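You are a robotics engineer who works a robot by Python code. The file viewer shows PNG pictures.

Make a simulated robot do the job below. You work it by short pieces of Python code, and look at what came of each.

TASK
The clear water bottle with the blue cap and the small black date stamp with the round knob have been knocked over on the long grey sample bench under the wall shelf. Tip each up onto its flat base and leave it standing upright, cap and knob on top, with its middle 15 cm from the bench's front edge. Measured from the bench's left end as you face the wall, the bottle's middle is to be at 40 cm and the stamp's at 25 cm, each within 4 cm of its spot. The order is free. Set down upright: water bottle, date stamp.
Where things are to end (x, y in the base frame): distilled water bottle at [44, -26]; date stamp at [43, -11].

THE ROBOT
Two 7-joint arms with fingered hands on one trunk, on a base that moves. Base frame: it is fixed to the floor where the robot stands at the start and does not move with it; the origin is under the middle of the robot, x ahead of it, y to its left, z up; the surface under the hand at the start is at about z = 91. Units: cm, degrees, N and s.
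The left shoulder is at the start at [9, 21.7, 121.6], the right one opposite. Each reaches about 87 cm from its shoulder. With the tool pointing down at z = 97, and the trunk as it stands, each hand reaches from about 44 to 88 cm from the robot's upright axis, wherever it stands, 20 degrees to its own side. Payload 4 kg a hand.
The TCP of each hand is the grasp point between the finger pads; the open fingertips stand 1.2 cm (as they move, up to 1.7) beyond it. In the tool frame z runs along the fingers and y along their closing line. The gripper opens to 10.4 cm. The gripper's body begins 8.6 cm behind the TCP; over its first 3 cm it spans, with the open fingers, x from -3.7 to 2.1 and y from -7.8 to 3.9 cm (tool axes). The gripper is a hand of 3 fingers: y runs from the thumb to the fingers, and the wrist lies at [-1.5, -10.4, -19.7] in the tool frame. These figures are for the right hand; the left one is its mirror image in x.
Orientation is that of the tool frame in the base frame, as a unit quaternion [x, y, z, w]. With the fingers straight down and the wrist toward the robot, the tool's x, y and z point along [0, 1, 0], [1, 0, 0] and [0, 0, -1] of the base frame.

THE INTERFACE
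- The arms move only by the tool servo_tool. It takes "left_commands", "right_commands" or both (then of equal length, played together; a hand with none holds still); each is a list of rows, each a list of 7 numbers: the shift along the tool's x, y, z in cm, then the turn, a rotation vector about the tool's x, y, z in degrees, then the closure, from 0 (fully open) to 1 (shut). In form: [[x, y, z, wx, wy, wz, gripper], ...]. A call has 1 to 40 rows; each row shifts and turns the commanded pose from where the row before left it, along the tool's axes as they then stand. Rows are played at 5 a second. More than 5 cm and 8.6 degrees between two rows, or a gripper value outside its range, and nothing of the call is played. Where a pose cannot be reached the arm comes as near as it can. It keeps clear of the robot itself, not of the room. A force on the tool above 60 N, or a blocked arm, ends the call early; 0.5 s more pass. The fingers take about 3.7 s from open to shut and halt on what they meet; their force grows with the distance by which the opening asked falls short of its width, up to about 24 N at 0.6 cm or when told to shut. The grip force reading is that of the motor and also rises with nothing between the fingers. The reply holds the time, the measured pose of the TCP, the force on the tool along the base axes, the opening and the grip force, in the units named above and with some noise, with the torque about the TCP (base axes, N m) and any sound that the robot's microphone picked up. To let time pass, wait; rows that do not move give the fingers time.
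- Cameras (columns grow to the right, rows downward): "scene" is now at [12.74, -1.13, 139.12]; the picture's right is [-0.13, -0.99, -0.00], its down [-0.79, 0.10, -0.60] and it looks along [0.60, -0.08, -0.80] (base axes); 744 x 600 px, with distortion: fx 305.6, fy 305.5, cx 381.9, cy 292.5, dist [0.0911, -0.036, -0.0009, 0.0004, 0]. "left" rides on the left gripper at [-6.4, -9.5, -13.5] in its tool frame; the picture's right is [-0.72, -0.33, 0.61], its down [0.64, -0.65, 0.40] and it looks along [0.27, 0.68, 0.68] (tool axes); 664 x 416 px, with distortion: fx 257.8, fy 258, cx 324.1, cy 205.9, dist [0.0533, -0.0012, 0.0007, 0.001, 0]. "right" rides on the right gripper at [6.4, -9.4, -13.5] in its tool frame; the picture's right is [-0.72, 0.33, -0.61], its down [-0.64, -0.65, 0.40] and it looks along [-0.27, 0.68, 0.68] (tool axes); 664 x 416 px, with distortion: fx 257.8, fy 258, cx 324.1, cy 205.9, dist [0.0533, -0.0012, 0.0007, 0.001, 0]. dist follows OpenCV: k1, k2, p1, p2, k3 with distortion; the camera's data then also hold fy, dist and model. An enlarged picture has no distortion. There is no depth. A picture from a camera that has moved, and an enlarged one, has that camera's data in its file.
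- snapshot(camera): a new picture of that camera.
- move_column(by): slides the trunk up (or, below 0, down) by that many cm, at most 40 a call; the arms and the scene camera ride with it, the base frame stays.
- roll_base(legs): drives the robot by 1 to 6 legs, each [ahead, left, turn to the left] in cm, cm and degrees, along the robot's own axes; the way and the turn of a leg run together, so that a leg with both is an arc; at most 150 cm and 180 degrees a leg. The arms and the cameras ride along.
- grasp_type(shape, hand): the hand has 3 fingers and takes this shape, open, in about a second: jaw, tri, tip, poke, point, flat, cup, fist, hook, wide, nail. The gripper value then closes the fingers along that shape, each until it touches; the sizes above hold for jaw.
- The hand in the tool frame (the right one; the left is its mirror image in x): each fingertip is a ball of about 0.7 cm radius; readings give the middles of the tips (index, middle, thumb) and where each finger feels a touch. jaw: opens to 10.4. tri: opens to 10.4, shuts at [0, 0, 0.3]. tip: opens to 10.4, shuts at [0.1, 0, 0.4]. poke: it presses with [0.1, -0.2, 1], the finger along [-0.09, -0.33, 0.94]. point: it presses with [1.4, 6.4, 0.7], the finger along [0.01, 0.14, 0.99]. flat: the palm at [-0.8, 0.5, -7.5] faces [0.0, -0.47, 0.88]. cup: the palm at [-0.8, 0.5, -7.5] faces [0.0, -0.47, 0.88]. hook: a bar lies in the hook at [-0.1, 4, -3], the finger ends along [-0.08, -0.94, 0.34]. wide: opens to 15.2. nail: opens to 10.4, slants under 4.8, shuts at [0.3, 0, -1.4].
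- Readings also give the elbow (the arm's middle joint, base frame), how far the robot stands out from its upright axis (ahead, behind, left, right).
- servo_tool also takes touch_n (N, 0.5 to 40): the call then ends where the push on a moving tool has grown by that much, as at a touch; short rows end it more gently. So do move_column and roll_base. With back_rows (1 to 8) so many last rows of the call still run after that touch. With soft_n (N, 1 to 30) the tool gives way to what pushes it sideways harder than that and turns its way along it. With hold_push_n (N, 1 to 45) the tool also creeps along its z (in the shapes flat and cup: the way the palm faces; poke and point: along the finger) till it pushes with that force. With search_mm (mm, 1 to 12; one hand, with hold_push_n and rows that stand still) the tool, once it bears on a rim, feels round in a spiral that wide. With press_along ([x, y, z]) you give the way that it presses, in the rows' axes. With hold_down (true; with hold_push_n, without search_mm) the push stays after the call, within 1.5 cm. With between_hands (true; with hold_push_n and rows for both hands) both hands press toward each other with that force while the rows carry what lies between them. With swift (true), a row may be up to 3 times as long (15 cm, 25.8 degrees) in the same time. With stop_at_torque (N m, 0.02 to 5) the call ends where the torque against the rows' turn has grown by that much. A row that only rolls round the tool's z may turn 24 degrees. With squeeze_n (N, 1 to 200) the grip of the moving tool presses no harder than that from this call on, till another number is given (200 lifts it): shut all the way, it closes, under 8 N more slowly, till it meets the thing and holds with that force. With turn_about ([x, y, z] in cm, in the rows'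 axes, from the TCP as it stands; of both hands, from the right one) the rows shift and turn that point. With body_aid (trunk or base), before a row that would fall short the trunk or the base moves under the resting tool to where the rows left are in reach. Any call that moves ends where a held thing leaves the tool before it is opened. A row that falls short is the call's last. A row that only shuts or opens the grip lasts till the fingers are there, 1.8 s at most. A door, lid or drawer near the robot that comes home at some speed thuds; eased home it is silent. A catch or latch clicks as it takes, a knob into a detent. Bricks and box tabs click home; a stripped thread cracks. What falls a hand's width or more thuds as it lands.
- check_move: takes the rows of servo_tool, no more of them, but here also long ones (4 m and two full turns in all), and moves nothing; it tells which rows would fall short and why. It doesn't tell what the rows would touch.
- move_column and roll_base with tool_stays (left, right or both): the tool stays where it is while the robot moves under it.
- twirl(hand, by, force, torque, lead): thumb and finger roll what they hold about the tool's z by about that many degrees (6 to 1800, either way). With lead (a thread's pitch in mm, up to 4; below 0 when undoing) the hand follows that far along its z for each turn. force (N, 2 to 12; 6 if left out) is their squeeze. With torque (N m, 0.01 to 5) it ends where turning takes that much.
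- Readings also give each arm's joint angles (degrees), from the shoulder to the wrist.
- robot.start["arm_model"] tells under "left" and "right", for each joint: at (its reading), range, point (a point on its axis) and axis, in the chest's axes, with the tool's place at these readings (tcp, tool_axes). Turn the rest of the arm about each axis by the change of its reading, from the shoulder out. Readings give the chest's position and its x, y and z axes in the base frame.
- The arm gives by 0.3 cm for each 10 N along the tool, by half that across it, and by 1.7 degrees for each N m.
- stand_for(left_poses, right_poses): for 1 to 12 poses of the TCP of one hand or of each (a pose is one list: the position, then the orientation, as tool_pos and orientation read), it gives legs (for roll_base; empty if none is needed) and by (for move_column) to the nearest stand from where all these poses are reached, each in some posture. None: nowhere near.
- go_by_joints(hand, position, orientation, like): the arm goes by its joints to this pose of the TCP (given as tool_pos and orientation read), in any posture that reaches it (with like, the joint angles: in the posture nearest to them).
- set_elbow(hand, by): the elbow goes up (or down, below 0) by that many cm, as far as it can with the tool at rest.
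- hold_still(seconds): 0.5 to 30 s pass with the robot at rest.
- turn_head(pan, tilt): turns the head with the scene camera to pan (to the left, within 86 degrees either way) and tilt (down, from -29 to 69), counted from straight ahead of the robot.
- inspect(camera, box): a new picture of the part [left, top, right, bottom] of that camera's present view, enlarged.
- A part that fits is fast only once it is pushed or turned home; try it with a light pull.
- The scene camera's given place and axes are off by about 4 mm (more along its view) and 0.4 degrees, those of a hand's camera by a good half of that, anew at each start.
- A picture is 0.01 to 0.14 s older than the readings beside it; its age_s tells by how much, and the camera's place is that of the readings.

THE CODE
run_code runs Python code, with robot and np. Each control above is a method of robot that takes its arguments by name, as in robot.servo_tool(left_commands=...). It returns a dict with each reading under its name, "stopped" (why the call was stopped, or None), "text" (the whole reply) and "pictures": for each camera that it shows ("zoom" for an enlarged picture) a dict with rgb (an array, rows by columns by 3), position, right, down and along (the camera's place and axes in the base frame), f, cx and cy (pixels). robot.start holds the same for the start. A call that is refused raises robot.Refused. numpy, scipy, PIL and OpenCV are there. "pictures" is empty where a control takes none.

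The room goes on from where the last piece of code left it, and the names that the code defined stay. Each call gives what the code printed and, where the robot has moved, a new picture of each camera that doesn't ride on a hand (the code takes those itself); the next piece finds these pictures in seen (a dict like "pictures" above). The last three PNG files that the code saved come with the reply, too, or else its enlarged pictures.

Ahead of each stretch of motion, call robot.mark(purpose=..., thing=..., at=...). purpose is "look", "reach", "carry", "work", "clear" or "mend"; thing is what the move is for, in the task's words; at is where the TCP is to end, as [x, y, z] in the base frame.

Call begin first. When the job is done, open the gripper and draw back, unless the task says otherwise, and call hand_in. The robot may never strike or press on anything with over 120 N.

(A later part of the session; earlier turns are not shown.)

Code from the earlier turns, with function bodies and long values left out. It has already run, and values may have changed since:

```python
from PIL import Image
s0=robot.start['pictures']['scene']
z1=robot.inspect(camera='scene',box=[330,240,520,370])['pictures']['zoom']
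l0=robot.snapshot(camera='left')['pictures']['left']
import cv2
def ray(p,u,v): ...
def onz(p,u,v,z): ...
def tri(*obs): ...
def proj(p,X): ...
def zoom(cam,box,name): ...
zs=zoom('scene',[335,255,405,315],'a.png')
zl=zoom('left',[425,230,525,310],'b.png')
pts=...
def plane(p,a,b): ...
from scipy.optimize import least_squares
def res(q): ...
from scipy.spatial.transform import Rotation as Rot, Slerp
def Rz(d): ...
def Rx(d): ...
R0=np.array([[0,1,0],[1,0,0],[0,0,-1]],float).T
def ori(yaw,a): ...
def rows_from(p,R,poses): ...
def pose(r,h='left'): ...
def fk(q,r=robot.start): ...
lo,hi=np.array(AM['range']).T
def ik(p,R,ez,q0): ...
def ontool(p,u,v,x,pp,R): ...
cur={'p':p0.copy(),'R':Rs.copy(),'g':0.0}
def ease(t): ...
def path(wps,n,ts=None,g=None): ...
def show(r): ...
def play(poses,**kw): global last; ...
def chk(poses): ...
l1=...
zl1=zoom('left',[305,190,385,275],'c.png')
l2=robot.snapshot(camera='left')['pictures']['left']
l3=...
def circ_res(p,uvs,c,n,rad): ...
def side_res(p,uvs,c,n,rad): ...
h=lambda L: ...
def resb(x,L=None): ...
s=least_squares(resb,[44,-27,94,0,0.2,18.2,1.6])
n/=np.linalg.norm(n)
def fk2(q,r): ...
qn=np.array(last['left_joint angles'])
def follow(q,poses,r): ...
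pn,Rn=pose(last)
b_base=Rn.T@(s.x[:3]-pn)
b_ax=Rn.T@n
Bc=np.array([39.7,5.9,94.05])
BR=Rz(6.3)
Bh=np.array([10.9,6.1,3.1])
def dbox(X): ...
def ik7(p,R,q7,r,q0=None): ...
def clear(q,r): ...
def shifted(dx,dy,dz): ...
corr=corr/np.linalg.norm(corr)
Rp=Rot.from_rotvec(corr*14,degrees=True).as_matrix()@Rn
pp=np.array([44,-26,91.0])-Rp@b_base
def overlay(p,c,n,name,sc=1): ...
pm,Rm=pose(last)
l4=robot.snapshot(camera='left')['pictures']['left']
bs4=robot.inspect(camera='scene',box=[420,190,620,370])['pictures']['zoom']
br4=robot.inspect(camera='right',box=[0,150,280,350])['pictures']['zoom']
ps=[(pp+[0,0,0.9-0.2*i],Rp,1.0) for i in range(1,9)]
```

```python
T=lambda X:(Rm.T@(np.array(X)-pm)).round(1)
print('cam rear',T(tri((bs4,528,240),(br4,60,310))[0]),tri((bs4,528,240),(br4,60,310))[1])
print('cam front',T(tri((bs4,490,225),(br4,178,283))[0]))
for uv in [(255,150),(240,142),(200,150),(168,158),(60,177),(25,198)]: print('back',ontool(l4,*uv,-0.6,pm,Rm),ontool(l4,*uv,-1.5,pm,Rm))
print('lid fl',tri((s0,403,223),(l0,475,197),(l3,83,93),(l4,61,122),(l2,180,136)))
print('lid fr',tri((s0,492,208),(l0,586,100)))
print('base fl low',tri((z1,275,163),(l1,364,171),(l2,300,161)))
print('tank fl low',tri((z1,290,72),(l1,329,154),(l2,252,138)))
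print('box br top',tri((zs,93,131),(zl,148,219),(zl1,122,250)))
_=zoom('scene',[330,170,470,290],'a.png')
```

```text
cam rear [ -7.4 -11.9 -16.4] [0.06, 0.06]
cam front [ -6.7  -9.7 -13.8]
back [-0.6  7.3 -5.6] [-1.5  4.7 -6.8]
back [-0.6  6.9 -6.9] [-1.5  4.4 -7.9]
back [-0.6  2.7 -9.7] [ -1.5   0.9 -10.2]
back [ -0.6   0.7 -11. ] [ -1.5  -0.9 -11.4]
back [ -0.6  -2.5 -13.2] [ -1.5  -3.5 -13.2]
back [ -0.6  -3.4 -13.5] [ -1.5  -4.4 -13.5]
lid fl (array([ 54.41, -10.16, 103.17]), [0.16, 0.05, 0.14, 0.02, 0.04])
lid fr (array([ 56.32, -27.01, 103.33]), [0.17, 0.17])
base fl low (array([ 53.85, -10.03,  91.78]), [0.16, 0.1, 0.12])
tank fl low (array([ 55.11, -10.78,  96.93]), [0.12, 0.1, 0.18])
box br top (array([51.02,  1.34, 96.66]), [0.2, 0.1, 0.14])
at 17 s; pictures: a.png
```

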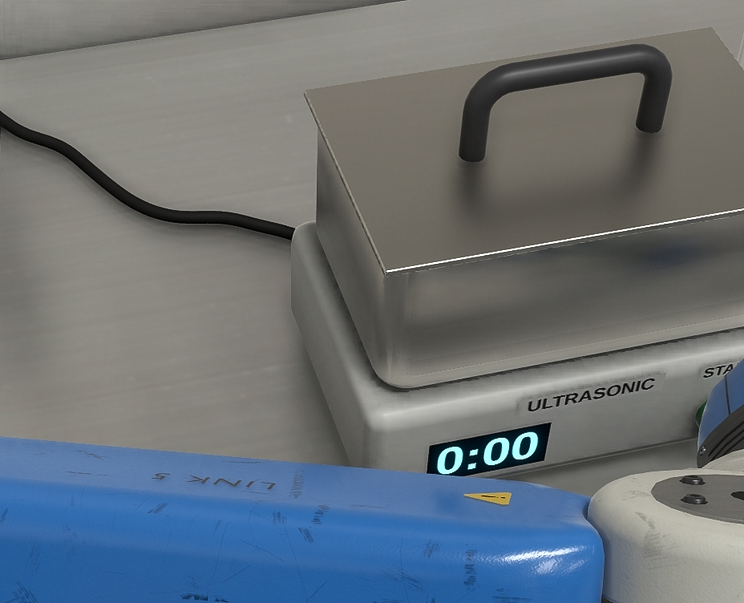

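```python
def hand_spheres(op=5.9):
    S=[]
    def seg(a,b,r,n=5):
        for t in np.linspace(0,1,n): S.append([*(np.array(a)*(1-t)+np.array(b)*t),r])
    for x in (-0.7,1.1):
        seg([x,op,0.3],[x,max(op,4.5)+0.4,-3.3],0.9);seg([x,max(op,4.5)+0.4,-3.3],[x,3.2,-6.9],1.1)
    for x in (-0.7,0.8,2.3): seg([x,3.0,-7.2],[x,-3.2,-11.8],1.5,7)
    seg([0,-op,0.2],[0,-4.6,-4.5],1.0);seg([0,-4.6,-4.5],[-0.5,-3,-9],1.6)
    seg([1.5,-4.6,-12.3],[1.5,-7.5,-15.6],3.3,3)
    seg([-6.7,-9.9,-14],[-7.4,-11.7,-16.1],1.8,3);seg([-7,-13,-17.5],[-2,-9,-16.5],0.6)
    S.append([1.5,-10.4,-19.7,4.7])
    return np.array(S)
def boxd(X,c,h,yaw):
    d=np.abs((X-np.array(c))@Rz(yaw))-np.array(h);return np.linalg.norm(np.maximum(d,0),axis=-1)
def cyld(X,c,r,top):
    return np.hypot(np.maximum(np.linalg.norm(X[:,:2]-np.array(c),axis=1)-r,0),np.maximum(X[:,2]-top,0))
def cornerbox(X,c,d,w,z0,z1,yaw=6.5):
    cc=np.array([c[0],c[1],(z0+z1)/2])+Rz(yaw)@np.array([d/2,-w/2,0]);return boxd(X,cc,[d/2,w/2,(z1-z0)/2],yaw)
def clr(p,R,op=5.9):
    S=hand_spheres(op);X=S[:,:3]@R.T+np.array(p);r=S[:,3]
    D={'bottle':np.minimum(cyld(X,[44.2,-26],3.55,105.5),cyld(X,[44.2,-26],2.2,109.5)),
       'bath':np.min([cornerbox(X,[53.7,-9.7],12,18,91,96.6),cornerbox(X,[54.9,-10.6],10,16,96,103),cornerbox(X,[54.3,-10.1],11,17,102.9,103.4),cornerbox(X,[58.5,-13],1.5,9,103,108)],axis=0),
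       'box':boxd(X,Bc,Bh,6.3),'beaker':cyld(X,[47.8,-35.4],3.5,101.4),'bench':X[:,2]-91}
    return {k:(round(float((v-r).min()),1),int((v-r).argmin())) for k,v in D.items()}
sg=np.array([49.45,-3.0,92.8])
for a in (30,35,40,45):
    for yw in (5.6,1): print(a,yw,'pick',clr(sg,ori(yw,a),3.9))
    for yw in (5,25,35): 
        R=ori(yw,a-90);q,e=ik7(np.array([43,-11,94]),R,145,last)
        print('   place',yw,clr([43,-11,94],R,3.9),q.round(0),round(e,1),clear(q,last))
pre=np.array([48.3,-2.5,101]);SA=40
ps=path([([43.5,-20.8,102],ori(9.3,-47)),([43.8,-10,105.5],ori(7.5,-15)),(pre,ori(5.6,SA))],22)
for p,R,_ in ps: print(p.round(1),clr(p,R))
chk(ps)
```

```text
30 5.6 pick {'bottle': (3.6, 56), 'bath': (2.1, 20), 'box': (2.4, 10), 'beaker': (13.7, 56), 'bench': (0.3, 0)}
30 1 pick {'bottle': (5.0, 56), 'bath': (2.0, 20), 'box': (2.4, 41), 'beaker': (15.0, 56), 'bench': (0.3, 0)}
   place 5 {'bottle': (10.5, 0), 'bath': (5.2, 5), 'box': (-1.6, 51), 'beaker': (19.7, 0), 'bench': (1.0, 10)} [ 50.  42. -80. 130.  -7. -56. 145.] 0.0 (np.float64(1.6), array([ 32.,  38., 105.]), array([ 31.,   6., 103.]))
   place 25 {'bottle': (9.4, 41), 'bath': (6.0, 0), 'box': (-0.9, 51), 'beaker': (19.6, 41), 'bench': (1.0, 10)} [ 42.  28. -77. 130. -18. -84. 145.] 0.0 (np.float64(0.2), array([30., 32., 98.]), array([ 26.,   1., 103.]))
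   place 35 {'bottle': (8.8, 41), 'bath': (6.3, 0), 'box': (0.4, 51), 'beaker': (18.9, 41), 'bench': (1.0, 10)} [ 38.  21. -77. 127. -24. -95. 145.] 0.0 (np.float64(-0.7), array([29., 29., 96.]), array([ 24.,  -2., 103.]))
35 5.6 pick {'bottle': (2.9, 56), 'bath': (1.5, 20), 'box': (2.4, 10), 'beaker': (12.9, 56), 'bench': (0.3, 0)}
35 1 pick {'bottle': (4.4, 56), 'bath': (1.4, 20), 'box': (2.3, 41), 'beaker': (14.2, 56), 'bench': (0.3, 0)}
   place 5 {'bottle': (10.5, 0), 'bath': (5.1, 5), 'box': (-0.6, 51), 'beaker': (19.7, 0), 'bench': (1.0, 10)} [ 57.  41. -83. 131.  -1. -61. 145.] 0.0 (np.float64(3.1), array([ 35.,  37., 108.]), array([ 31.,   5., 104.]))
   place 25 {'bottle': (9.5, 41), 'bath': (6.0, 0), 'box': (0.1, 51), 'beaker': (19.6, 41), 'bench': (1.0, 10)} [ 47.  28. -78. 130. -10. -89. 145.] 0.0 (np.float64(1.8), array([ 33.,  31., 100.]), array([ 26.,   0., 104.]))
   place 35 {'bottle': (8.8, 41), 'bath': (6.2, 0), 'box': (1.2, 51), 'beaker': (18.9, 41), 'bench': (1.0, 10)} [  44.   20.  -77.  127.  -16. -100.  145.] 0.0 (np.float64(0.1), array([31., 28., 98.]), array([ 25.,  -3., 104.]))
40 5.6 pick {'bottle': (2.3, 56), 'bath': (0.9, 20), 'box': (2.4, 10), 'beaker': (12.2, 56), 'bench': (0.2, 0)}
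40 1 pick {'bottle': (3.8, 56), 'bath': (0.8, 20), 'box': (2.3, 41), 'beaker': (13.6, 56), 'bench': (0.2, 0)}
   place 5 {'bottle': (10.5, 0), 'bath': (5.0, 5), 'box': (0.4, 51), 'beaker': (19.7, 0), 'bench': (1.1, 10)} [ 64.  41. -86. 131.   4. -64. 145.] 0.0 (np.float64(4.6), array([ 37.,  35., 110.]), array([ 31.,   4., 106.]))
   place 25 {'bottle': (9.5, 41), 'bath': (6.0, 0), 'box': (1.2, 51), 'beaker': (19.6, 41), 'bench': (1.1, 10)} [ 53.  27. -79. 130.  -3. -93. 145.] 0.0 (np.float64(3.4), array([ 35.,  30., 102.]), array([ 27.,  -1., 106.]))
   place 35 {'bottle': (8.8, 41), 'bath': (6.2, 0), 'box': (2.0, 35), 'beaker': (18.9, 41), 'bench': (1.1, 10)} [  49.   19.  -77.  127.   -9. -104.  145.] 0.0 (np.float64(1.5), array([33., 27., 99.]), array([ 25.,  -4., 106.]))
45 5.6 pick {'bottle': (1.8, 56), 'bath': (0.3, 20), 'box': (2.5, 10), 'beaker': (11.6, 56), 'bench': (0.2, 0)}
45 1 pick {'bottle': (3.2, 62), 'bath': (0.3, 20), 'box': (2.3, 41), 'beaker': (13.1, 56), 'bench': (0.2, 0)}
   place 5 {'bottle': (10.4, 0), 'bath': (5.0, 5), 'box': (1.3, 51), 'beaker': (19.7, 0), 'bench': (1.1, 10)} [ 70.  39. -89. 131.  10. -68. 145.] 0.0 (np.float64(5.9), array([ 38.,  34., 113.]), array([ 31.,   3., 107.]))
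   place 25 {'bottle': (9.5, 41), 'bath': (6.0, 0), 'box': (2.1, 36), 'beaker': (19.6, 41), 'bench': (1.1, 10)} [ 58.  26. -80. 129.   4. -96. 145.] 0.0 (np.float64(5.0), array([ 36.,  29., 105.]), array([ 27.,  -2., 107.]))
   place 35 {'bottle': (8.8, 41), 'bath': (6.2, 0), 'box': (2.2, 34), 'beaker': (18.9, 41), 'bench': (1.1, 10)} [  53.   19.  -77.  126.   -1. -108.  145.] 0.0 (np.float64(2.9), array([ 35.,  26., 101.]), array([ 26.,  -5., 107.]))
[ 44.6 -27.3  99. ] {'bottle': (-0.3, 21), 'bath': (4.4, 5), 'box': (13.7, 62), 'beaker': (4.4, 0), 'bench': (6.0, 10)}
[ 44.5 -26.7  99.3] {'bottle': (0.0, 46), 'bath': (4.4, 5), 'box': (13.5, 62), 'beaker': (5.0, 0), 'bench': (6.3, 10)}
[ 44.2 -25.7  99.8] {'bottle': (0.7, 46), 'bath': (4.5, 5), 'box': (13.3, 62), 'beaker': (5.9, 0), 'bench': (6.8, 10)}
[ 43.9 -24.4 100.4] {'bottle': (1.5, 42), 'bath': (4.6, 5), 'box': (13.2, 62), 'beaker': (7.1, 0), 'bench': (7.5, 10)}
[ 43.7 -22.8 101.2] {'bottle': (2.0, 0), 'bath': (4.7, 5), 'box': (13.2, 62), 'beaker': (8.6, 0), 'bench': (8.2, 10)}
[ 43.5 -21.  101.9] {'bottle': (2.9, 0), 'bath': (4.7, 15), 'box': (13.2, 51), 'beaker': (10.3, 0), 'bench': (9.0, 10)}
[ 43.5 -19.1 102.7] {'bottle': (4.2, 41), 'bath': (4.6, 15), 'box': (12.9, 51), 'beaker': (12.3, 0), 'bench': (9.8, 10)}
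[ 43.5 -17.  103.5] {'bottle': (5.7, 41), 'bath': (4.5, 15), 'box': (13.2, 34), 'beaker': (14.4, 0), 'bench': (10.7, 10)}
[ 43.6 -14.8 104.3] {'bottle': (7.5, 41), 'bath': (4.4, 11), 'box': (13.2, 34), 'beaker': (16.6, 0), 'bench': (11.6, 10)}
[ 43.7 -12.7 105. ] {'bottle': (9.3, 41), 'bath': (4.2, 10), 'box': (12.9, 10), 'beaker': (18.8, 0), 'bench': (12.4, 10)}
[ 43.7 -10.9 105.4] {'bottle': (11.1, 41), 'bath': (4.2, 0), 'box': (11.6, 10), 'beaker': (20.6, 0), 'bench': (12.9, 10)}
[ 43.9  -9.3 105.5] {'bottle': (12.5, 41), 'bath': (4.0, 0), 'box': (10.5, 10), 'beaker': (22.1, 0), 'bench': (13.1, 10)}
[ 44.2  -7.9 105.3] {'bottle': (13.8, 41), 'bath': (4.1, 0), 'box': (9.5, 10), 'beaker': (23.5, 0), 'bench': (13.0, 10)}
[ 44.7  -6.6 104.9] {'bottle': (12.8, 54), 'bath': (4.3, 0), 'box': (8.6, 10), 'beaker': (24.5, 54), 'bench': (12.7, 0)}
[ 45.3  -5.5 104.4] {'bottle': (11.2, 54), 'bath': (4.7, 1), 'box': (7.7, 10), 'beaker': (22.9, 54), 'bench': (12.1, 0)}
[ 45.9  -4.6 103.8] {'bottle': (9.5, 54), 'bath': (4.9, 2), 'box': (6.8, 10), 'beaker': (21.1, 54), 'bench': (11.4, 0)}
[ 46.6  -3.8 103.1] {'bottle': (8.0, 54), 'bath': (4.6, 5), 'box': (6.1, 10), 'beaker': (19.5, 54), 'bench': (10.7, 0)}
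[ 47.2  -3.3 102.5] {'bottle': (6.7, 55), 'bath': (4.4, 6), 'box': (5.4, 41), 'beaker': (18.0, 54), 'bench': (10.0, 0)}
[ 47.6  -2.9 101.9] {'bottle': (5.7, 56), 'bath': (4.0, 7), 'box': (4.7, 41), 'beaker': (16.7, 56), 'bench': (9.3, 0)}
[ 48.   -2.7 101.4] {'bottle': (5.1, 55), 'bath': (3.6, 7), 'box': (4.2, 41), 'beaker': (15.6, 56), 'bench': (8.8, 0)}
[ 48.2  -2.5 101.1] {'bottle': (4.4, 55), 'bath': (3.2, 20), 'box': (3.9, 41), 'beaker': (15.0, 56), 'bench': (8.5, 0)}
[ 48.3  -2.5 101. ] {'bottle': (4.3, 55), 'bath': (3.1, 20), 'box': (3.8, 41), 'beaker': (14.8, 56), 'bench': (8.4, 0)}
max step 2.32 8.05
every row is in reach
left fingertips at the last pose, as now bent (base frame): [[51.3, -2.5, 100.5], [51.8, -1.1, 101.5], [44.6, -2.8, 100.8]]
at 17 s; pictures: scene
```

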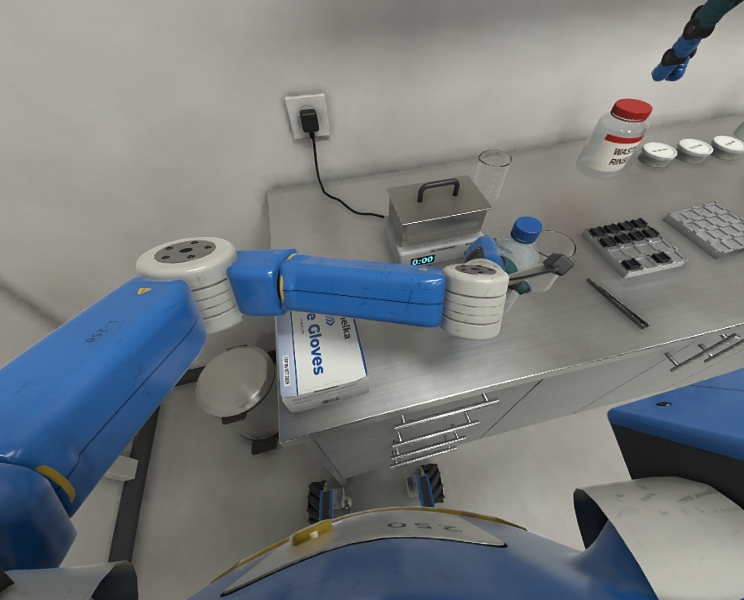

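```python
def Ry(d): return Rot.from_euler('y',d,degrees=True).as_matrix()
SA=42;Rsg=Rz(5.6)@Ry(-10)@Rx(SA)@R0
print(clr(sg,Rsg,3.9))
robot.mark(purpose='clear',thing='water bottle',at=[43.5,-20.8,102])
p=cur['p']+[0,0,-0.1]
r=play([(p,cur['R'],0.4),(p,cur['R'],0.0)])
l5=robot.snapshot(camera='left')['pictures']['left'];Image.fromarray(l5['rgb']).save('a.png')
if r['left_finger_gap']>9.8 and not r.get('left_touch'):
    pre=np.array([48.6,-2.5,100])
    ps=path([([43.5,-20.8,102],ori(9.3,-47)),([43.8,-10,105],ori(7.5,-15)),(pre,Rsg)],23)
    print(min(min(v[0] for v in clr(p,R).values()) for p,R,_ in ps[4:]))
    if chk(ps):
        robot.mark(purpose='reach',thing='date stamp',at=sg.tolist())
        r=play(ps)
        l6=robot.snapshot(camera='left')['pictures']['left'];Image.fromarray(l6['rgb']).resize((1328,832),Image.LANCZOS).save('b.png')
```

```text
{'bottle': (2.7, 56), 'bath': (1.2, 20), 'box': (2.4, 10), 'beaker': (12.4, 56), 'bench': (-0.0, 41)}
clock: 18.8
left_tool_pos: [44.51, -27.64, 98.96]
left_orientation: [0.588, 0.695, -0.269, 0.315]
left_ft_force: [-0.8, 2.0, 0.5]
left_torque: [-0.07, 0.01, 0.01]
left_finger_gap: 9.97
left_grasp_force: 0.1
left_shape: jaw
left_fingertips: [[-0.53, 6.14, 0.13], [1.14, 5.88, 0.48], [0.03, -6.13, 0.1]]
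left_touch: [[-1.02, 2.83, -5.9], -, [-0.84, -2.82, -5.55]]
left_joint angles: [71.6, 9.2, -75.5, 106.7, 14.5, -78.0, 139.2]
left_elbow: [38.7, 17.7, 109.41]
left joints allow a turn about the tool's z of: [360.0, -80.0]
trunk travel left (down, up): [-60.4, 33.6]
robot x, y, heading: [-0.1, -0.11, -0.1]
stands out: [51.7, 30.7, 30.4, 60.6]
chest position: [0.21, -0.28, 118.9]
chest axes: [[1.0, 0.0, -0.0018], [0.0, 1.0, 0.002], [0.0018, -0.002, 1.0]]
head pan, tilt: [-7.3, 52.7]
err [-0.12 -0.16  0.16] [-0.1 -0.1  0. ] stopped None
at 19 s; pictures: scene, a.png
```

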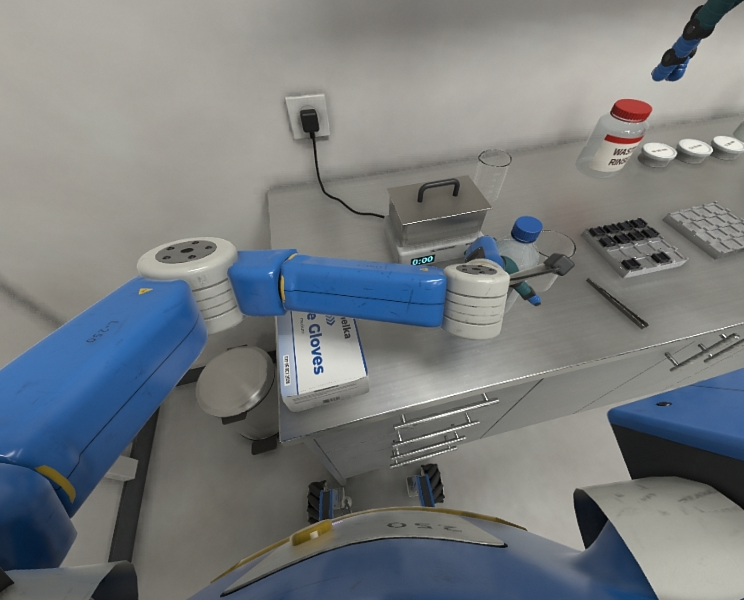

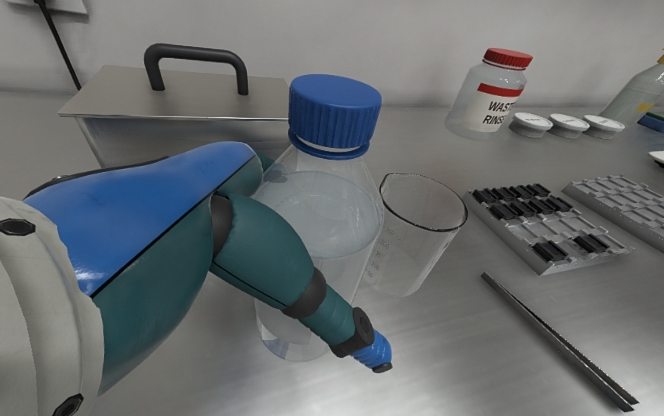

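```python
pre=np.array([48.6,-2.5,100])
ps=path([([43.5,-21.2,100.6],ori(9.3,-48)),([43.8,-10,104.5],ori(7.5,-15)),(pre,Rsg)],24)
print([min(v[0] for v in clr(p,R).values()) for p,R,_ in ps])
if chk(ps):
    robot.mark(purpose='reach',thing='date stamp',at=sg.tolist())
    r=play(ps)
    l6=robot.snapshot(camera='left')['pictures']['left'];Image.fromarray(l6['rgb']).resize((1328,832),Image.LANCZOS).save('b.png')
    br6=zoom('right',[0,100,280,350],'c.png')
```

```text
[-0.3, 0.0, 0.6, 1.4, 1.8, 2.6, 3.7, 4.3, 4.1, 4.2, 4.0, 3.8, 3.8, 3.9, 4.2, 4.6, 4.8, 4.6, 4.4, 3.8, 3.2, 2.8, 2.5, 2.5]
max step 2.14 7.46
every row is in reach
left fingertips at the last pose, as now bent (base frame): [[54.5, -2.3, 100.6], [54.1, -0.9, 101.5], [42.6, -3.1, 98.9]]
clock: 24.3
left_tool_pos: [48.51, -2.49, 100.14]
left_orientation: [0.602, 0.71, 0.3, -0.208]
left_ft_force: [-0.4, 0.0, 0.8]
left_torque: [-0.01, 0.01, 0.02]
left_finger_gap: 9.99
left_grasp_force: 0.1
left_shape: jaw
left_fingertips: [[-0.56, 5.9, 0.32], [1.14, 5.88, 0.48], [-0.03, -5.91, 0.13]]
left_joint angles: [117.0, 9.4, -105.5, 97.0, 78.3, -104.0, 100.3]
left_elbow: [37.31, 10.68, 132.29]
left joints allow a turn about the tool's z of: [180.0, -20.0]
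trunk travel left (down, up): [-60.4, 33.6]
robot x, y, heading: [-0.1, -0.11, -0.1]
stands out: [55.6, 30.7, 31.5, 60.6]
chest position: [0.09, -0.22, 118.84]
chest axes: [[1.0, 0.0, -0.002], [0.0, 1.0, 0.0023], [0.002, -0.0023, 1.0]]
head pan, tilt: [-7.3, 52.7]
err [-0.09  0.01  0.14] [-0.1 -0.1 -0.1] stopped None
at 24 s; pictures: scene, b.png, c.png
```

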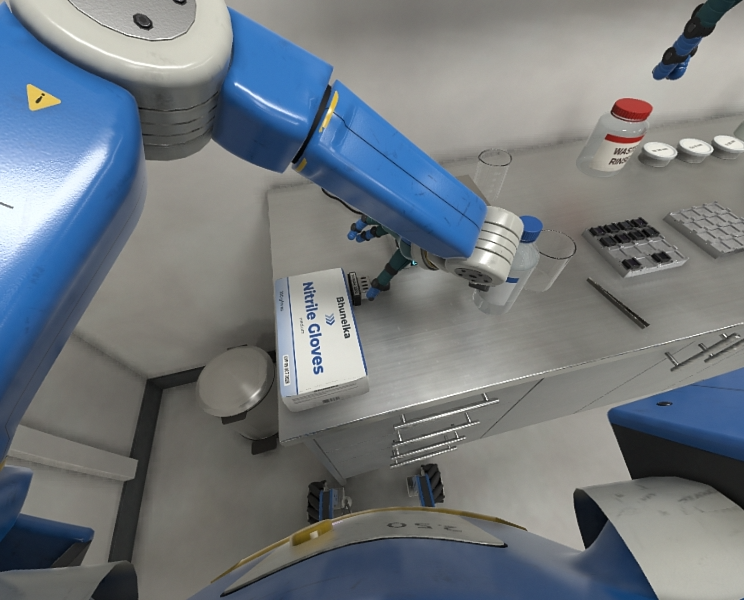

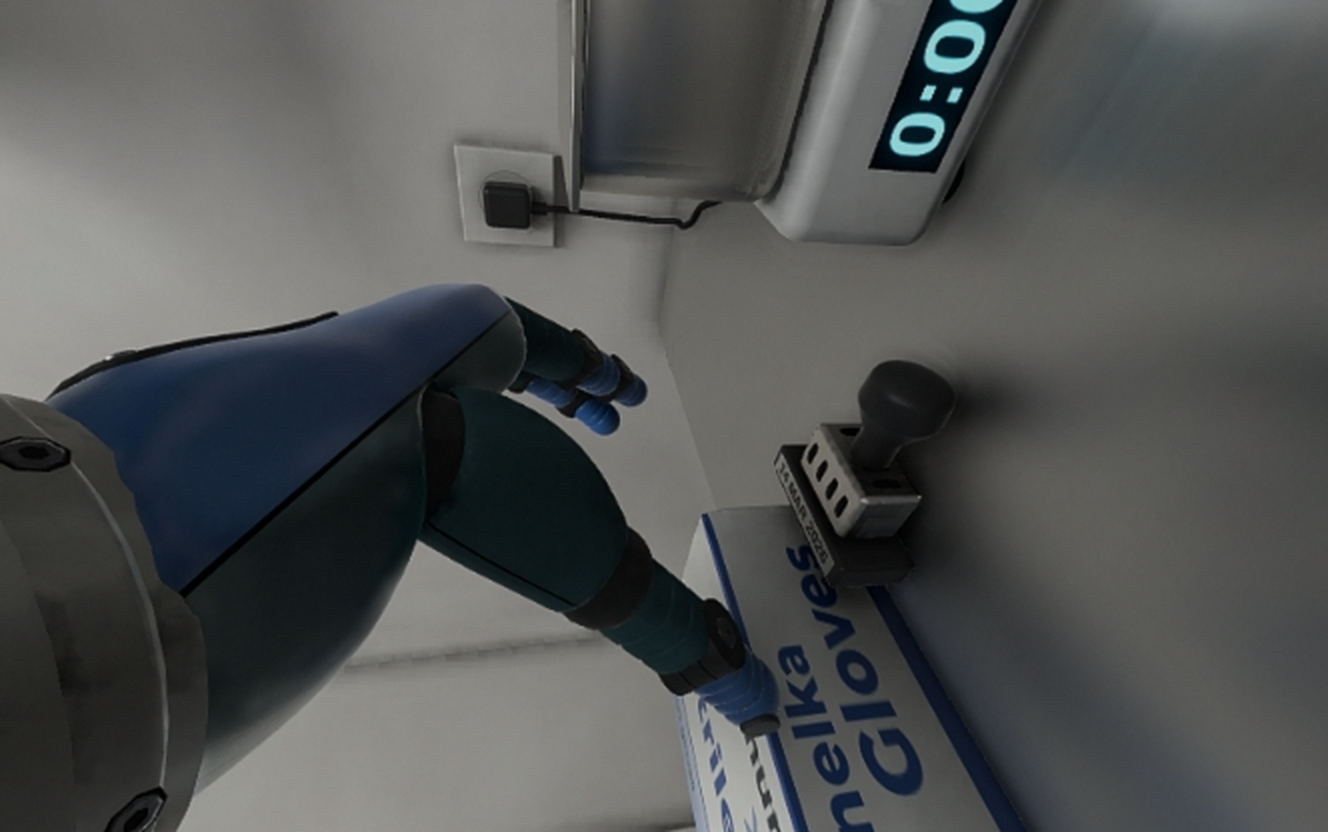

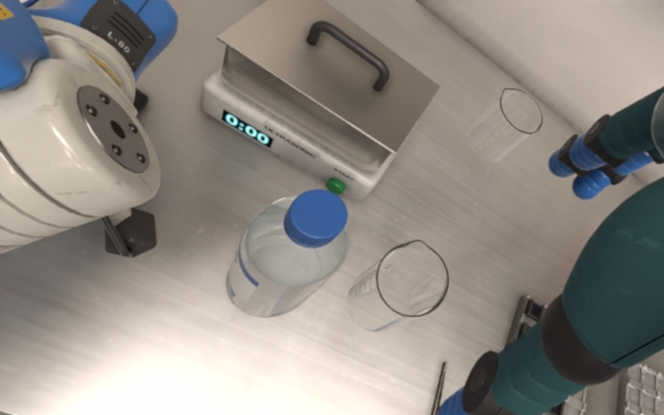

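```python
last=robot.grasp_type(shape='tip',hand='left');show(last)
l7=robot.snapshot(camera='left')['pictures']['left'];Image.fromarray(l7['rgb']).resize((1328,832),Image.LANCZOS).save('a.png')
zl7=robot.inspect(camera='left',box=[370,170,500,305])['pictures']['zoom']
Image.fromarray((255*(zl7['rgb']/255.)**0.6).astype(np.uint8)).resize((1328,830),Image.LANCZOS).save('b.png')
```

```text
clock: 25.2
left_tool_pos: [48.54, -2.48, 100.18]
left_orientation: [0.602, 0.71, 0.3, -0.207]
left_ft_force: [0.2, -0.3, -0.5]
left_torque: [0.02, 0.01, 0.0]
left_finger_gap: 9.82
left_grasp_force: 0.2
left_shape: tip
left_fingertips: [[0.01, 5.77, 0.33], [0.8, -0.26, -4.06], [-0.01, -5.97, 0.21]]
left_joint angles: [117.0, 9.5, -105.5, 97.1, 78.3, -104.0, 100.3]
left_elbow: [37.04, 11.09, 132.36]
trunk travel left (down, up): [-60.4, 33.6]
robot x, y, heading: [-0.1, -0.11, -0.1]
stands out: [55.3, 30.7, 31.4, 60.6]
chest position: [0.1, -0.22, 118.84]
chest axes: [[1.0, 0.0, -0.0021], [0.0, 1.0, 0.0024], [0.0021, -0.0024, 1.0]]
head pan, tilt: [-7.3, 52.7]
at 25 s; pictures: scene, a.png, b.png
```

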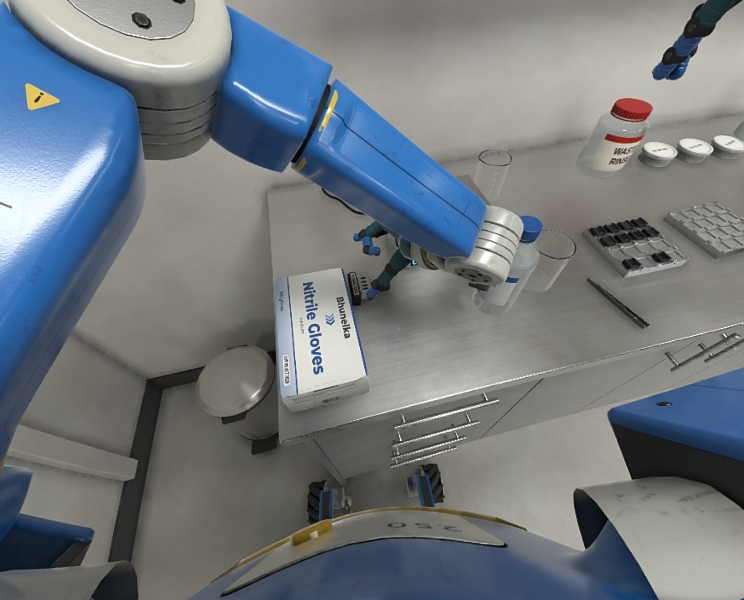

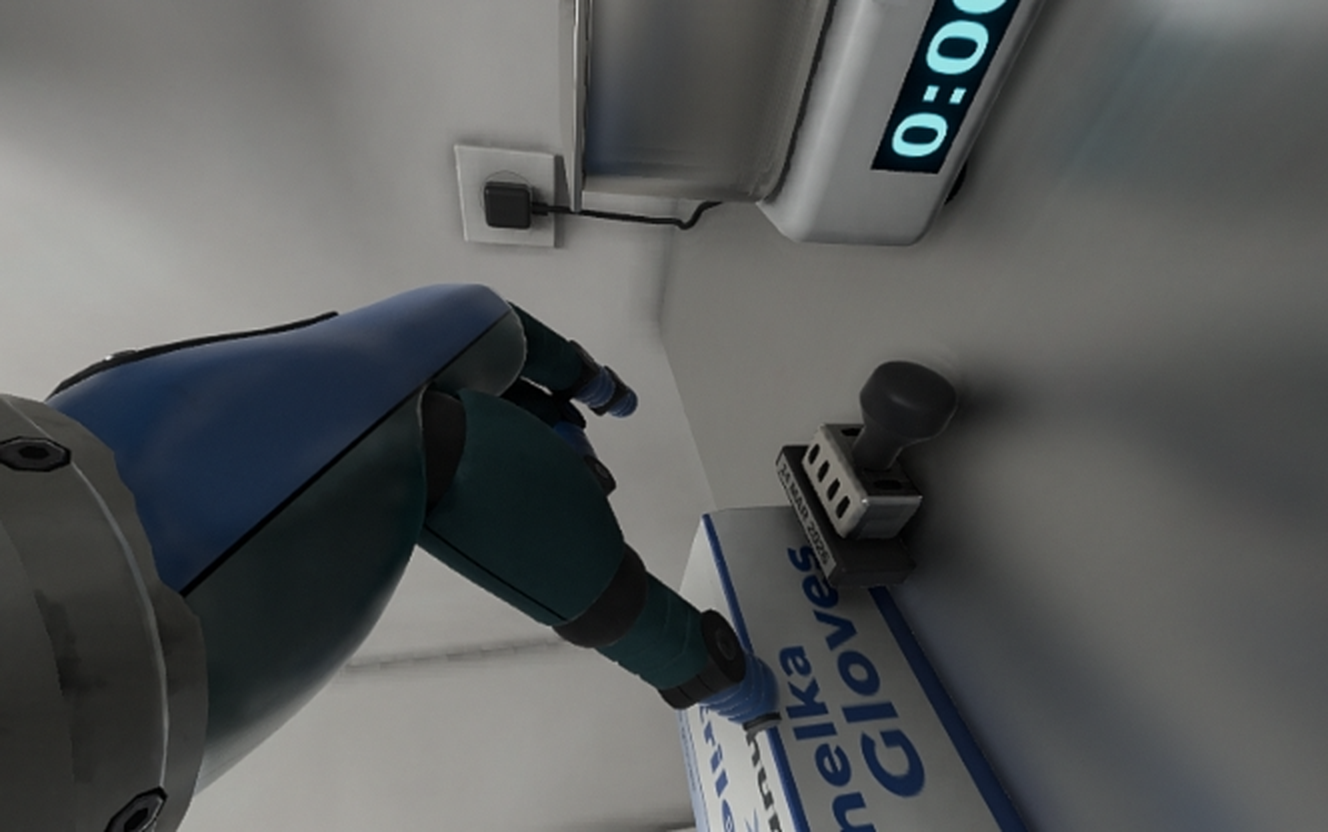

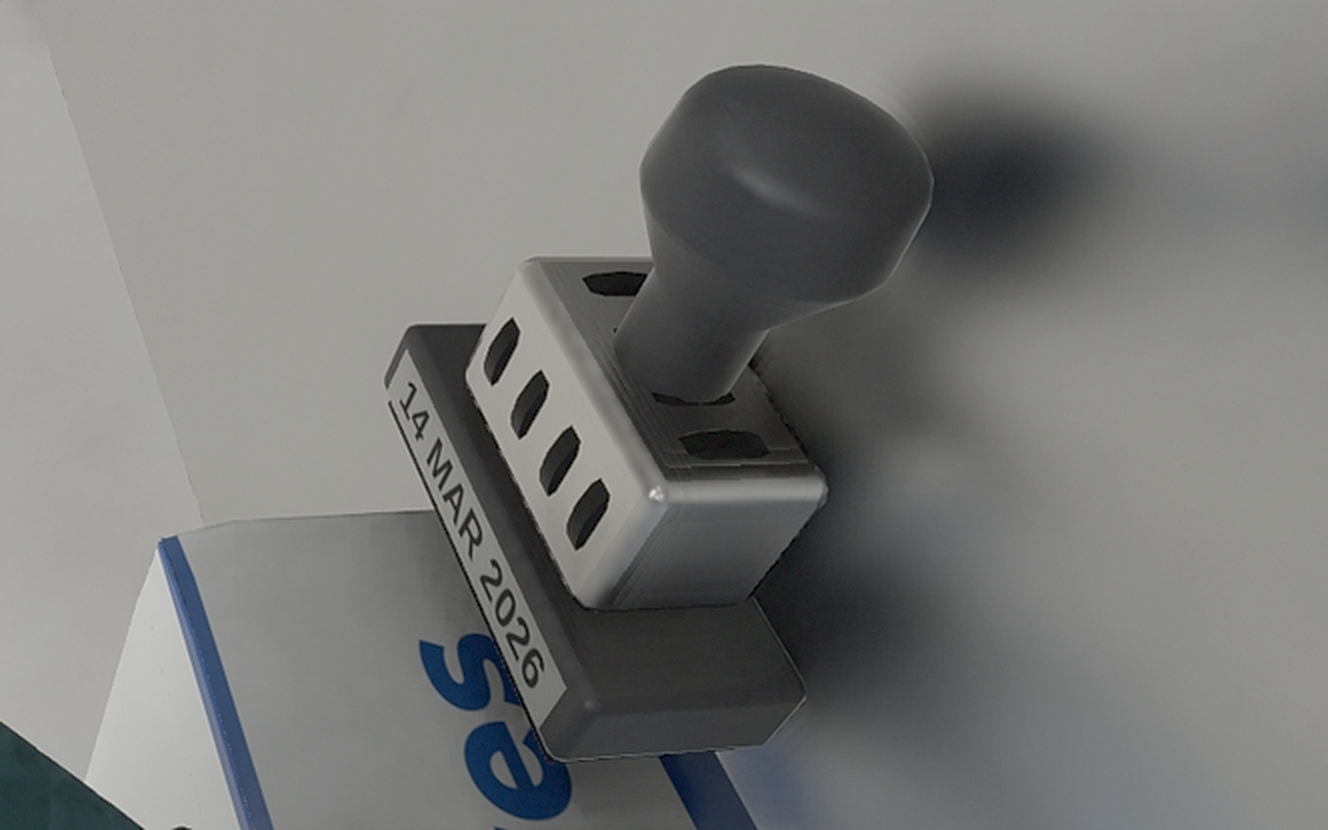

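```python
H=lambda u,v:(zl7,(u+.5)/2-.5,(v+.5)/2-.5)
SP={}
for k,uv1,uv in [('slot1',(269,174),(502,352)),('slot4',(299,247),(588,514)),('lab near-top',(283,324),(567,688)),('lab far-top',(222,169),(406,349)),('lab near-bot',(270,346),(539,729)),('lab far-bottom',(212,191),(388,388)),('knobc',(390,113),(787,185))]:
    v=pts[k];SP[k]=tri((zs,*v[0]),(zl,*v[1]),(zl1,*uv1),H(*uv));print(k,SP[k])
SP['bnt']=tri((zs,392,358),(zl,382,227),(zl1,328,239),H(657,493));print('body near top',SP['bnt'])
SP['bnl']=tri((zs,398,428),(zl,393,248),(zl1,396,241),H(824,490));print('body near low',SP['bnl'])
SP['bft']=tri((zs,358,210),(zl,287,141),(zl1,284,133),H(528,261));print('body far top',SP['bft'])
print('body near base',tri((zs,288,372),(zl,333,276),(zl1,294,289),H(590,606)))
SP['pnl']=tri((zs,287,503),(zl,366,322),H(805,695));print('plate near low',SP['pnl'])
print('pad bottom',onz(zs,152,193,93.9),onz(zs,204,505,91.2))
print('lid fl',tri((s0,403,223),(l0,475,197),(l3,83,93),(l4,61,122),(l7,288,105)))
print('bath base top corner',tri((l2,256,137),(l1,326,158),(l7,386,108)))
print('bottle cap',tri((br6,319,213),(seen['scene'],531,223)),onz(seen['scene'],531,223,109.4))
```

```text
slot1 (array([50.95, -2.46, 93.62]), [0.13, 0.09, 0.03, 0.11])
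slot4 (array([48.38, -2.69, 93.63]), [0.14, 0.11, 0.02, 0.09])
lab near-top (array([46.85, -1.41, 93.98]), [0.15, 0.12, 0.01, 0.1])
lab far-top (array([52.23, -0.92, 93.99]), [0.14, 0.09, 0.01, 0.09])
lab near-bot (array([46.76, -0.52, 93.99]), [0.13, 0.12, 0.05, 0.11])
lab far-bottom (array([ 5.214e+01, -7.000e-02,  9.399e+01]), [0.11, 0.1, 0.08, 0.12])
knobc (array([49.85, -6.68, 92.49]), [0.17, 0.16, 0.02, 0.08])
body near top (array([47.91, -3.81, 93.5 ]), [0.2, 0.16, 0.01, 0.11])
body near low (array([47.85, -3.76, 91.35]), [0.15, 0.04, 0.05, 0.14])
body far top (array([51.63, -3.46, 93.42]), [0.12, 0.09, 0.03, 0.09])
body near base (array([47.62, -1.81, 93.58]), [0.11, 0.13, 0.04, 0.09])
plate near low (array([46.49, -1.54, 91.11]), [0.15, 0.12, 0.09])
pad bottom [52.01718661  0.5333641  93.9       ] [46.44635278  0.12107577 91.2       ]
lid fl (array([ 54.4 , -10.16, 103.19]), [0.15, 0.04, 0.15, 0.01, 0.04])
bath base top corner (array([56.38, -9.62, 96.24]), [0.51, 0.32, 0.2])
bottle cap (array([ 43.48, -25.67, 110.6 ]), [0.1, 0.1]) [ 44.65224583 -26.72261218 109.4       ]
at 25 s; pictures: none, as the robot has not moved
```

```python
Rsg=Rz(5.0)@Ry(-8.5)@Rx(41)@R0
pin=np.array([49.68,-2.8,92.6]);sg=pin-0.35*Rsg[:,2];print(sg,clr(sg,Rsg,3.5))
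ps=path([(sg+[-0.15,0.15,3.0],Rsg),(sg,Rsg)],11,g=0.45)
print([clr(p,R,4.5)['bath'][0] for p,R,_ in ps])
if chk(ps):
    robot.mark(purpose='reach',thing='date stamp',at=sg.tolist())
    r=play(ps,touch_n=5)
    pm,Rm=pose(last);print((np.array(last['left_fingertips'])@Rm.T+pm).round(2))
    zl8=robot.inspect(camera='left',box=[230,110,490,340])['pictures']['zoom']
    Image.fromarray((255*(zl8['rgb']/255.)**0.6).astype(np.uint8)).resize((1328,830),Image.LANCZOS).save('a.png')
    zs8=zoom('scene',[325,235,435,325],'b.png')
```

```text
[49.66111772 -3.03214976 92.86124691] {'bottle': (2.8, 56), 'bath': (1.2, 20), 'box': (2.4, 10), 'beaker': (12.5, 56), 'bench': (0.2, 41)}
[2.8, 2.5, 2.2, 1.9, 1.7, 1.9, 2.2, 2.1, 1.6, 1.3, 1.2]
max step 1.03 0.5
every row is in reach
left fingertips at the last pose, as now bent (base frame): [[55.3, -2.5, 93.6], [48.9, -5.2, 96.5], [43.7, -3.5, 91.9]]
clock: 28.8
left_tool_pos: [49.57, -3.31, 92.88]
left_orientation: [0.613, 0.706, 0.287, -0.209]
left_ft_force: [0.3, 0.1, 0.6]
left_torque: [-0.01, 0.0, 0.01]
left_finger_gap: 5.56
left_grasp_force: 0.1
left_shape: tip
left_fingertips: [[-0.03, 3.5, 0.36], [0.88, -0.39, -4.69], [0.01, -3.64, 0.33]]
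left_joint angles: [110.0, 3.8, -110.4, 90.6, 74.0, -99.2, 101.5]
left_elbow: [38.06, 9.16, 127.66]
left joints allow a turn about the tool's z of: [170.0, -20.0]
trunk travel left (down, up): [-60.4, 33.6]
robot x, y, heading: [-0.1, -0.11, -0.1]
stands out: [55.1, 30.7, 31.4, 60.6]
chest position: [0.1, -0.24, 118.84]
chest axes: [[1.0, 0.0, -0.0021], [0.0, 1.0, 0.0025], [0.0021, -0.0025, 1.0]]
head pan, tilt: [-7.3, 52.7]
err [-0.09 -0.28  0.02] [-0.1 -0.1 -0.2] stopped None
[[53.04 -2.8  93.11]
 [48.78 -5.79 96.9 ]
 [46.   -3.39 92.1 ]]
at 29 s; pictures: scene, a.png, b.png
```

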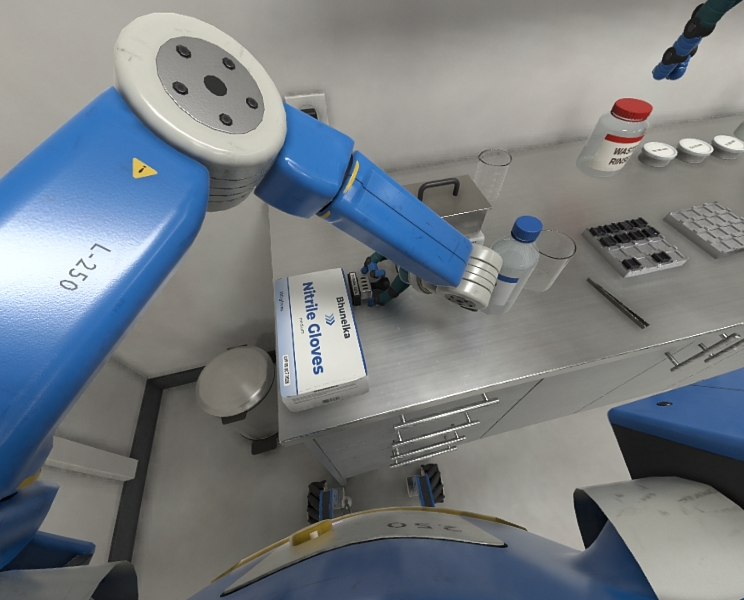

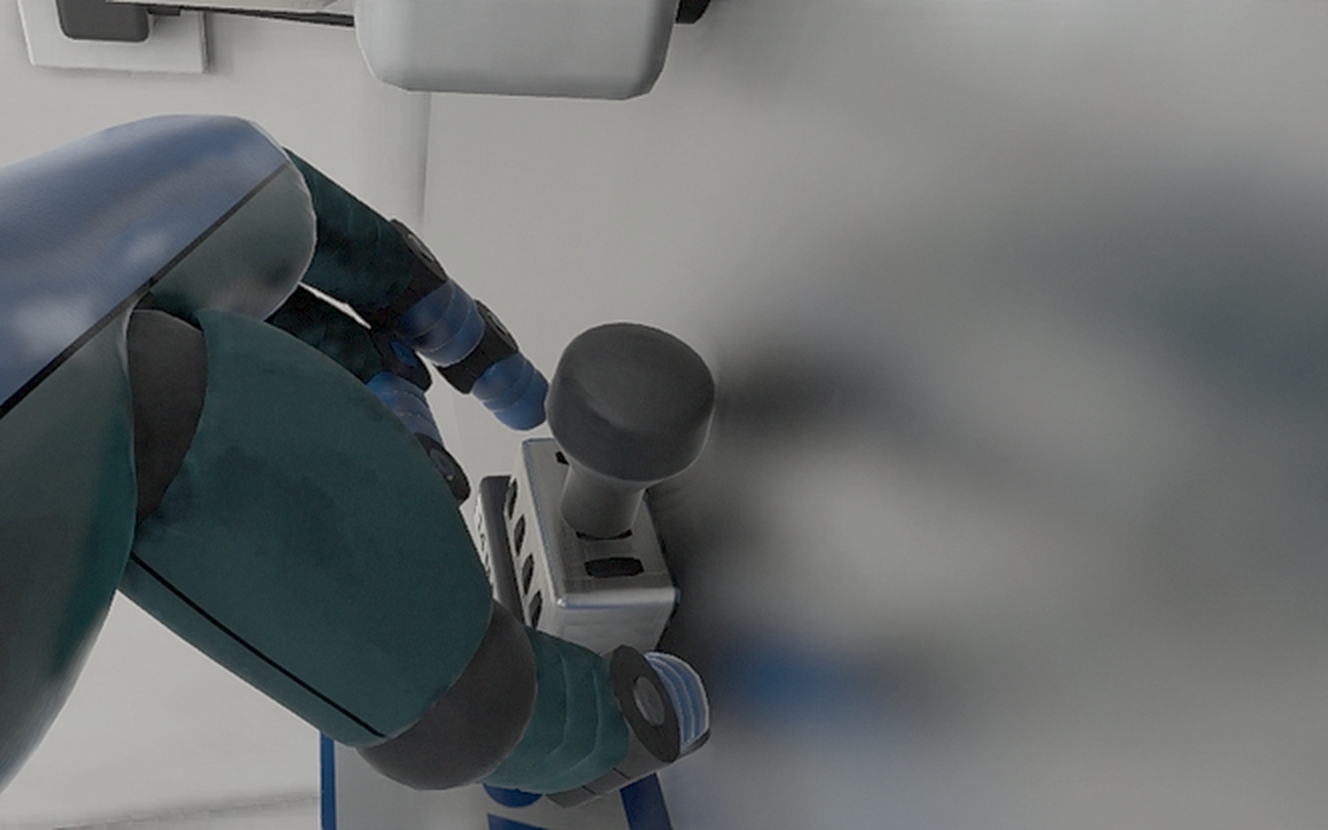

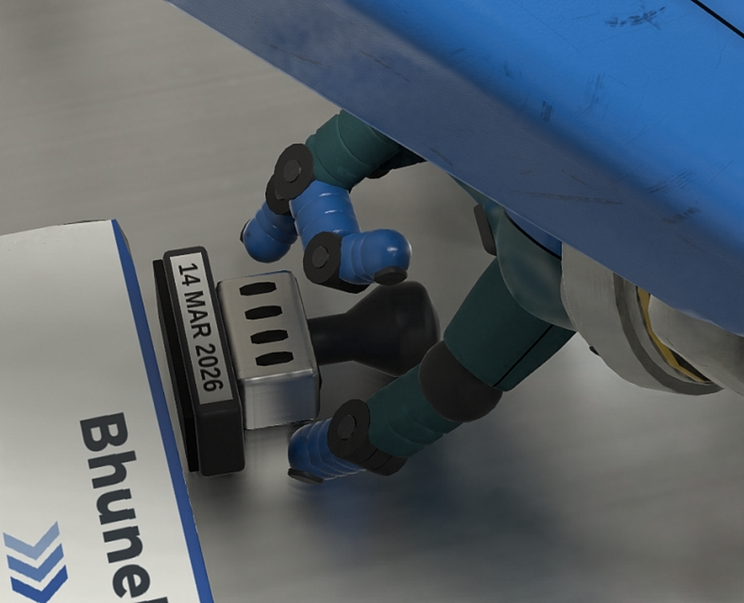

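```python
cur['p']=pm.copy()
p=pm+[0.1,0.42,-0.03]
r=play([(p,Rsg,0.45),(p,Rsg,1.0),(p,Rsg,1.0)],squeeze_n=13)
pm,Rm=pose(last);print((np.array(last['left_fingertips'])@Rm.T+pm).round(2))
zl9=robot.inspect(camera='left',box=[230,110,490,340])['pictures']['zoom']
Image.fromarray((255*(zl9['rgb']/255.)**0.6).astype(np.uint8)).resize((1328,830),Image.LANCZOS).save('a.png')
zs9=zoom('scene',[325,235,435,325],'b.png')
```

```text
clock: 30.9
left_tool_pos: [49.6, -2.87, 92.77]
left_orientation: [0.614, 0.705, 0.287, -0.209]
left_ft_force: [0.0, 0.3, 0.5]
left_mean force: [0.02, -0.13, 0.09]
left_torque: [-0.04, 0.06, 0.03]
left_finger_gap: 3.59
left_grasp_force: 13.3
left_shape: tip
left_fingertips: [[-0.12, 2.44, 0.36], [0.87, -0.45, -5.56], [0.05, -2.62, 0.35]]
left_touch: [[-0.03, 2.0, 0.32], -, [-0.01, -2.04, 0.35]]
left_joint angles: [109.9, 4.4, -110.6, 91.3, 73.7, -99.0, 101.8]
left_elbow: [38.07, 9.59, 127.48]
left joints allow a turn about the tool's z of: [170.0, -30.0]
trunk travel left (down, up): [-60.4, 33.6]
robot x, y, heading: [-0.1, -0.11, -0.1]
stands out: [54.5, 30.7, 31.4, 60.6]
chest position: [0.1, -0.23, 118.85]
chest axes: [[1.0, 0.0, -0.0021], [0.0, 1.0, 0.0025], [0.0021, -0.0025, 1.0]]
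head pan, tilt: [-7.3, 52.7]
err [-0.07  0.02 -0.08] [-0.1 -0.  -0.3] stopped None
[[52.04 -2.52 92.78]
 [48.7  -5.93 97.42]
 [47.03 -2.81 92.15]]
at 31 s; pictures: scene, a.png, b.png
```

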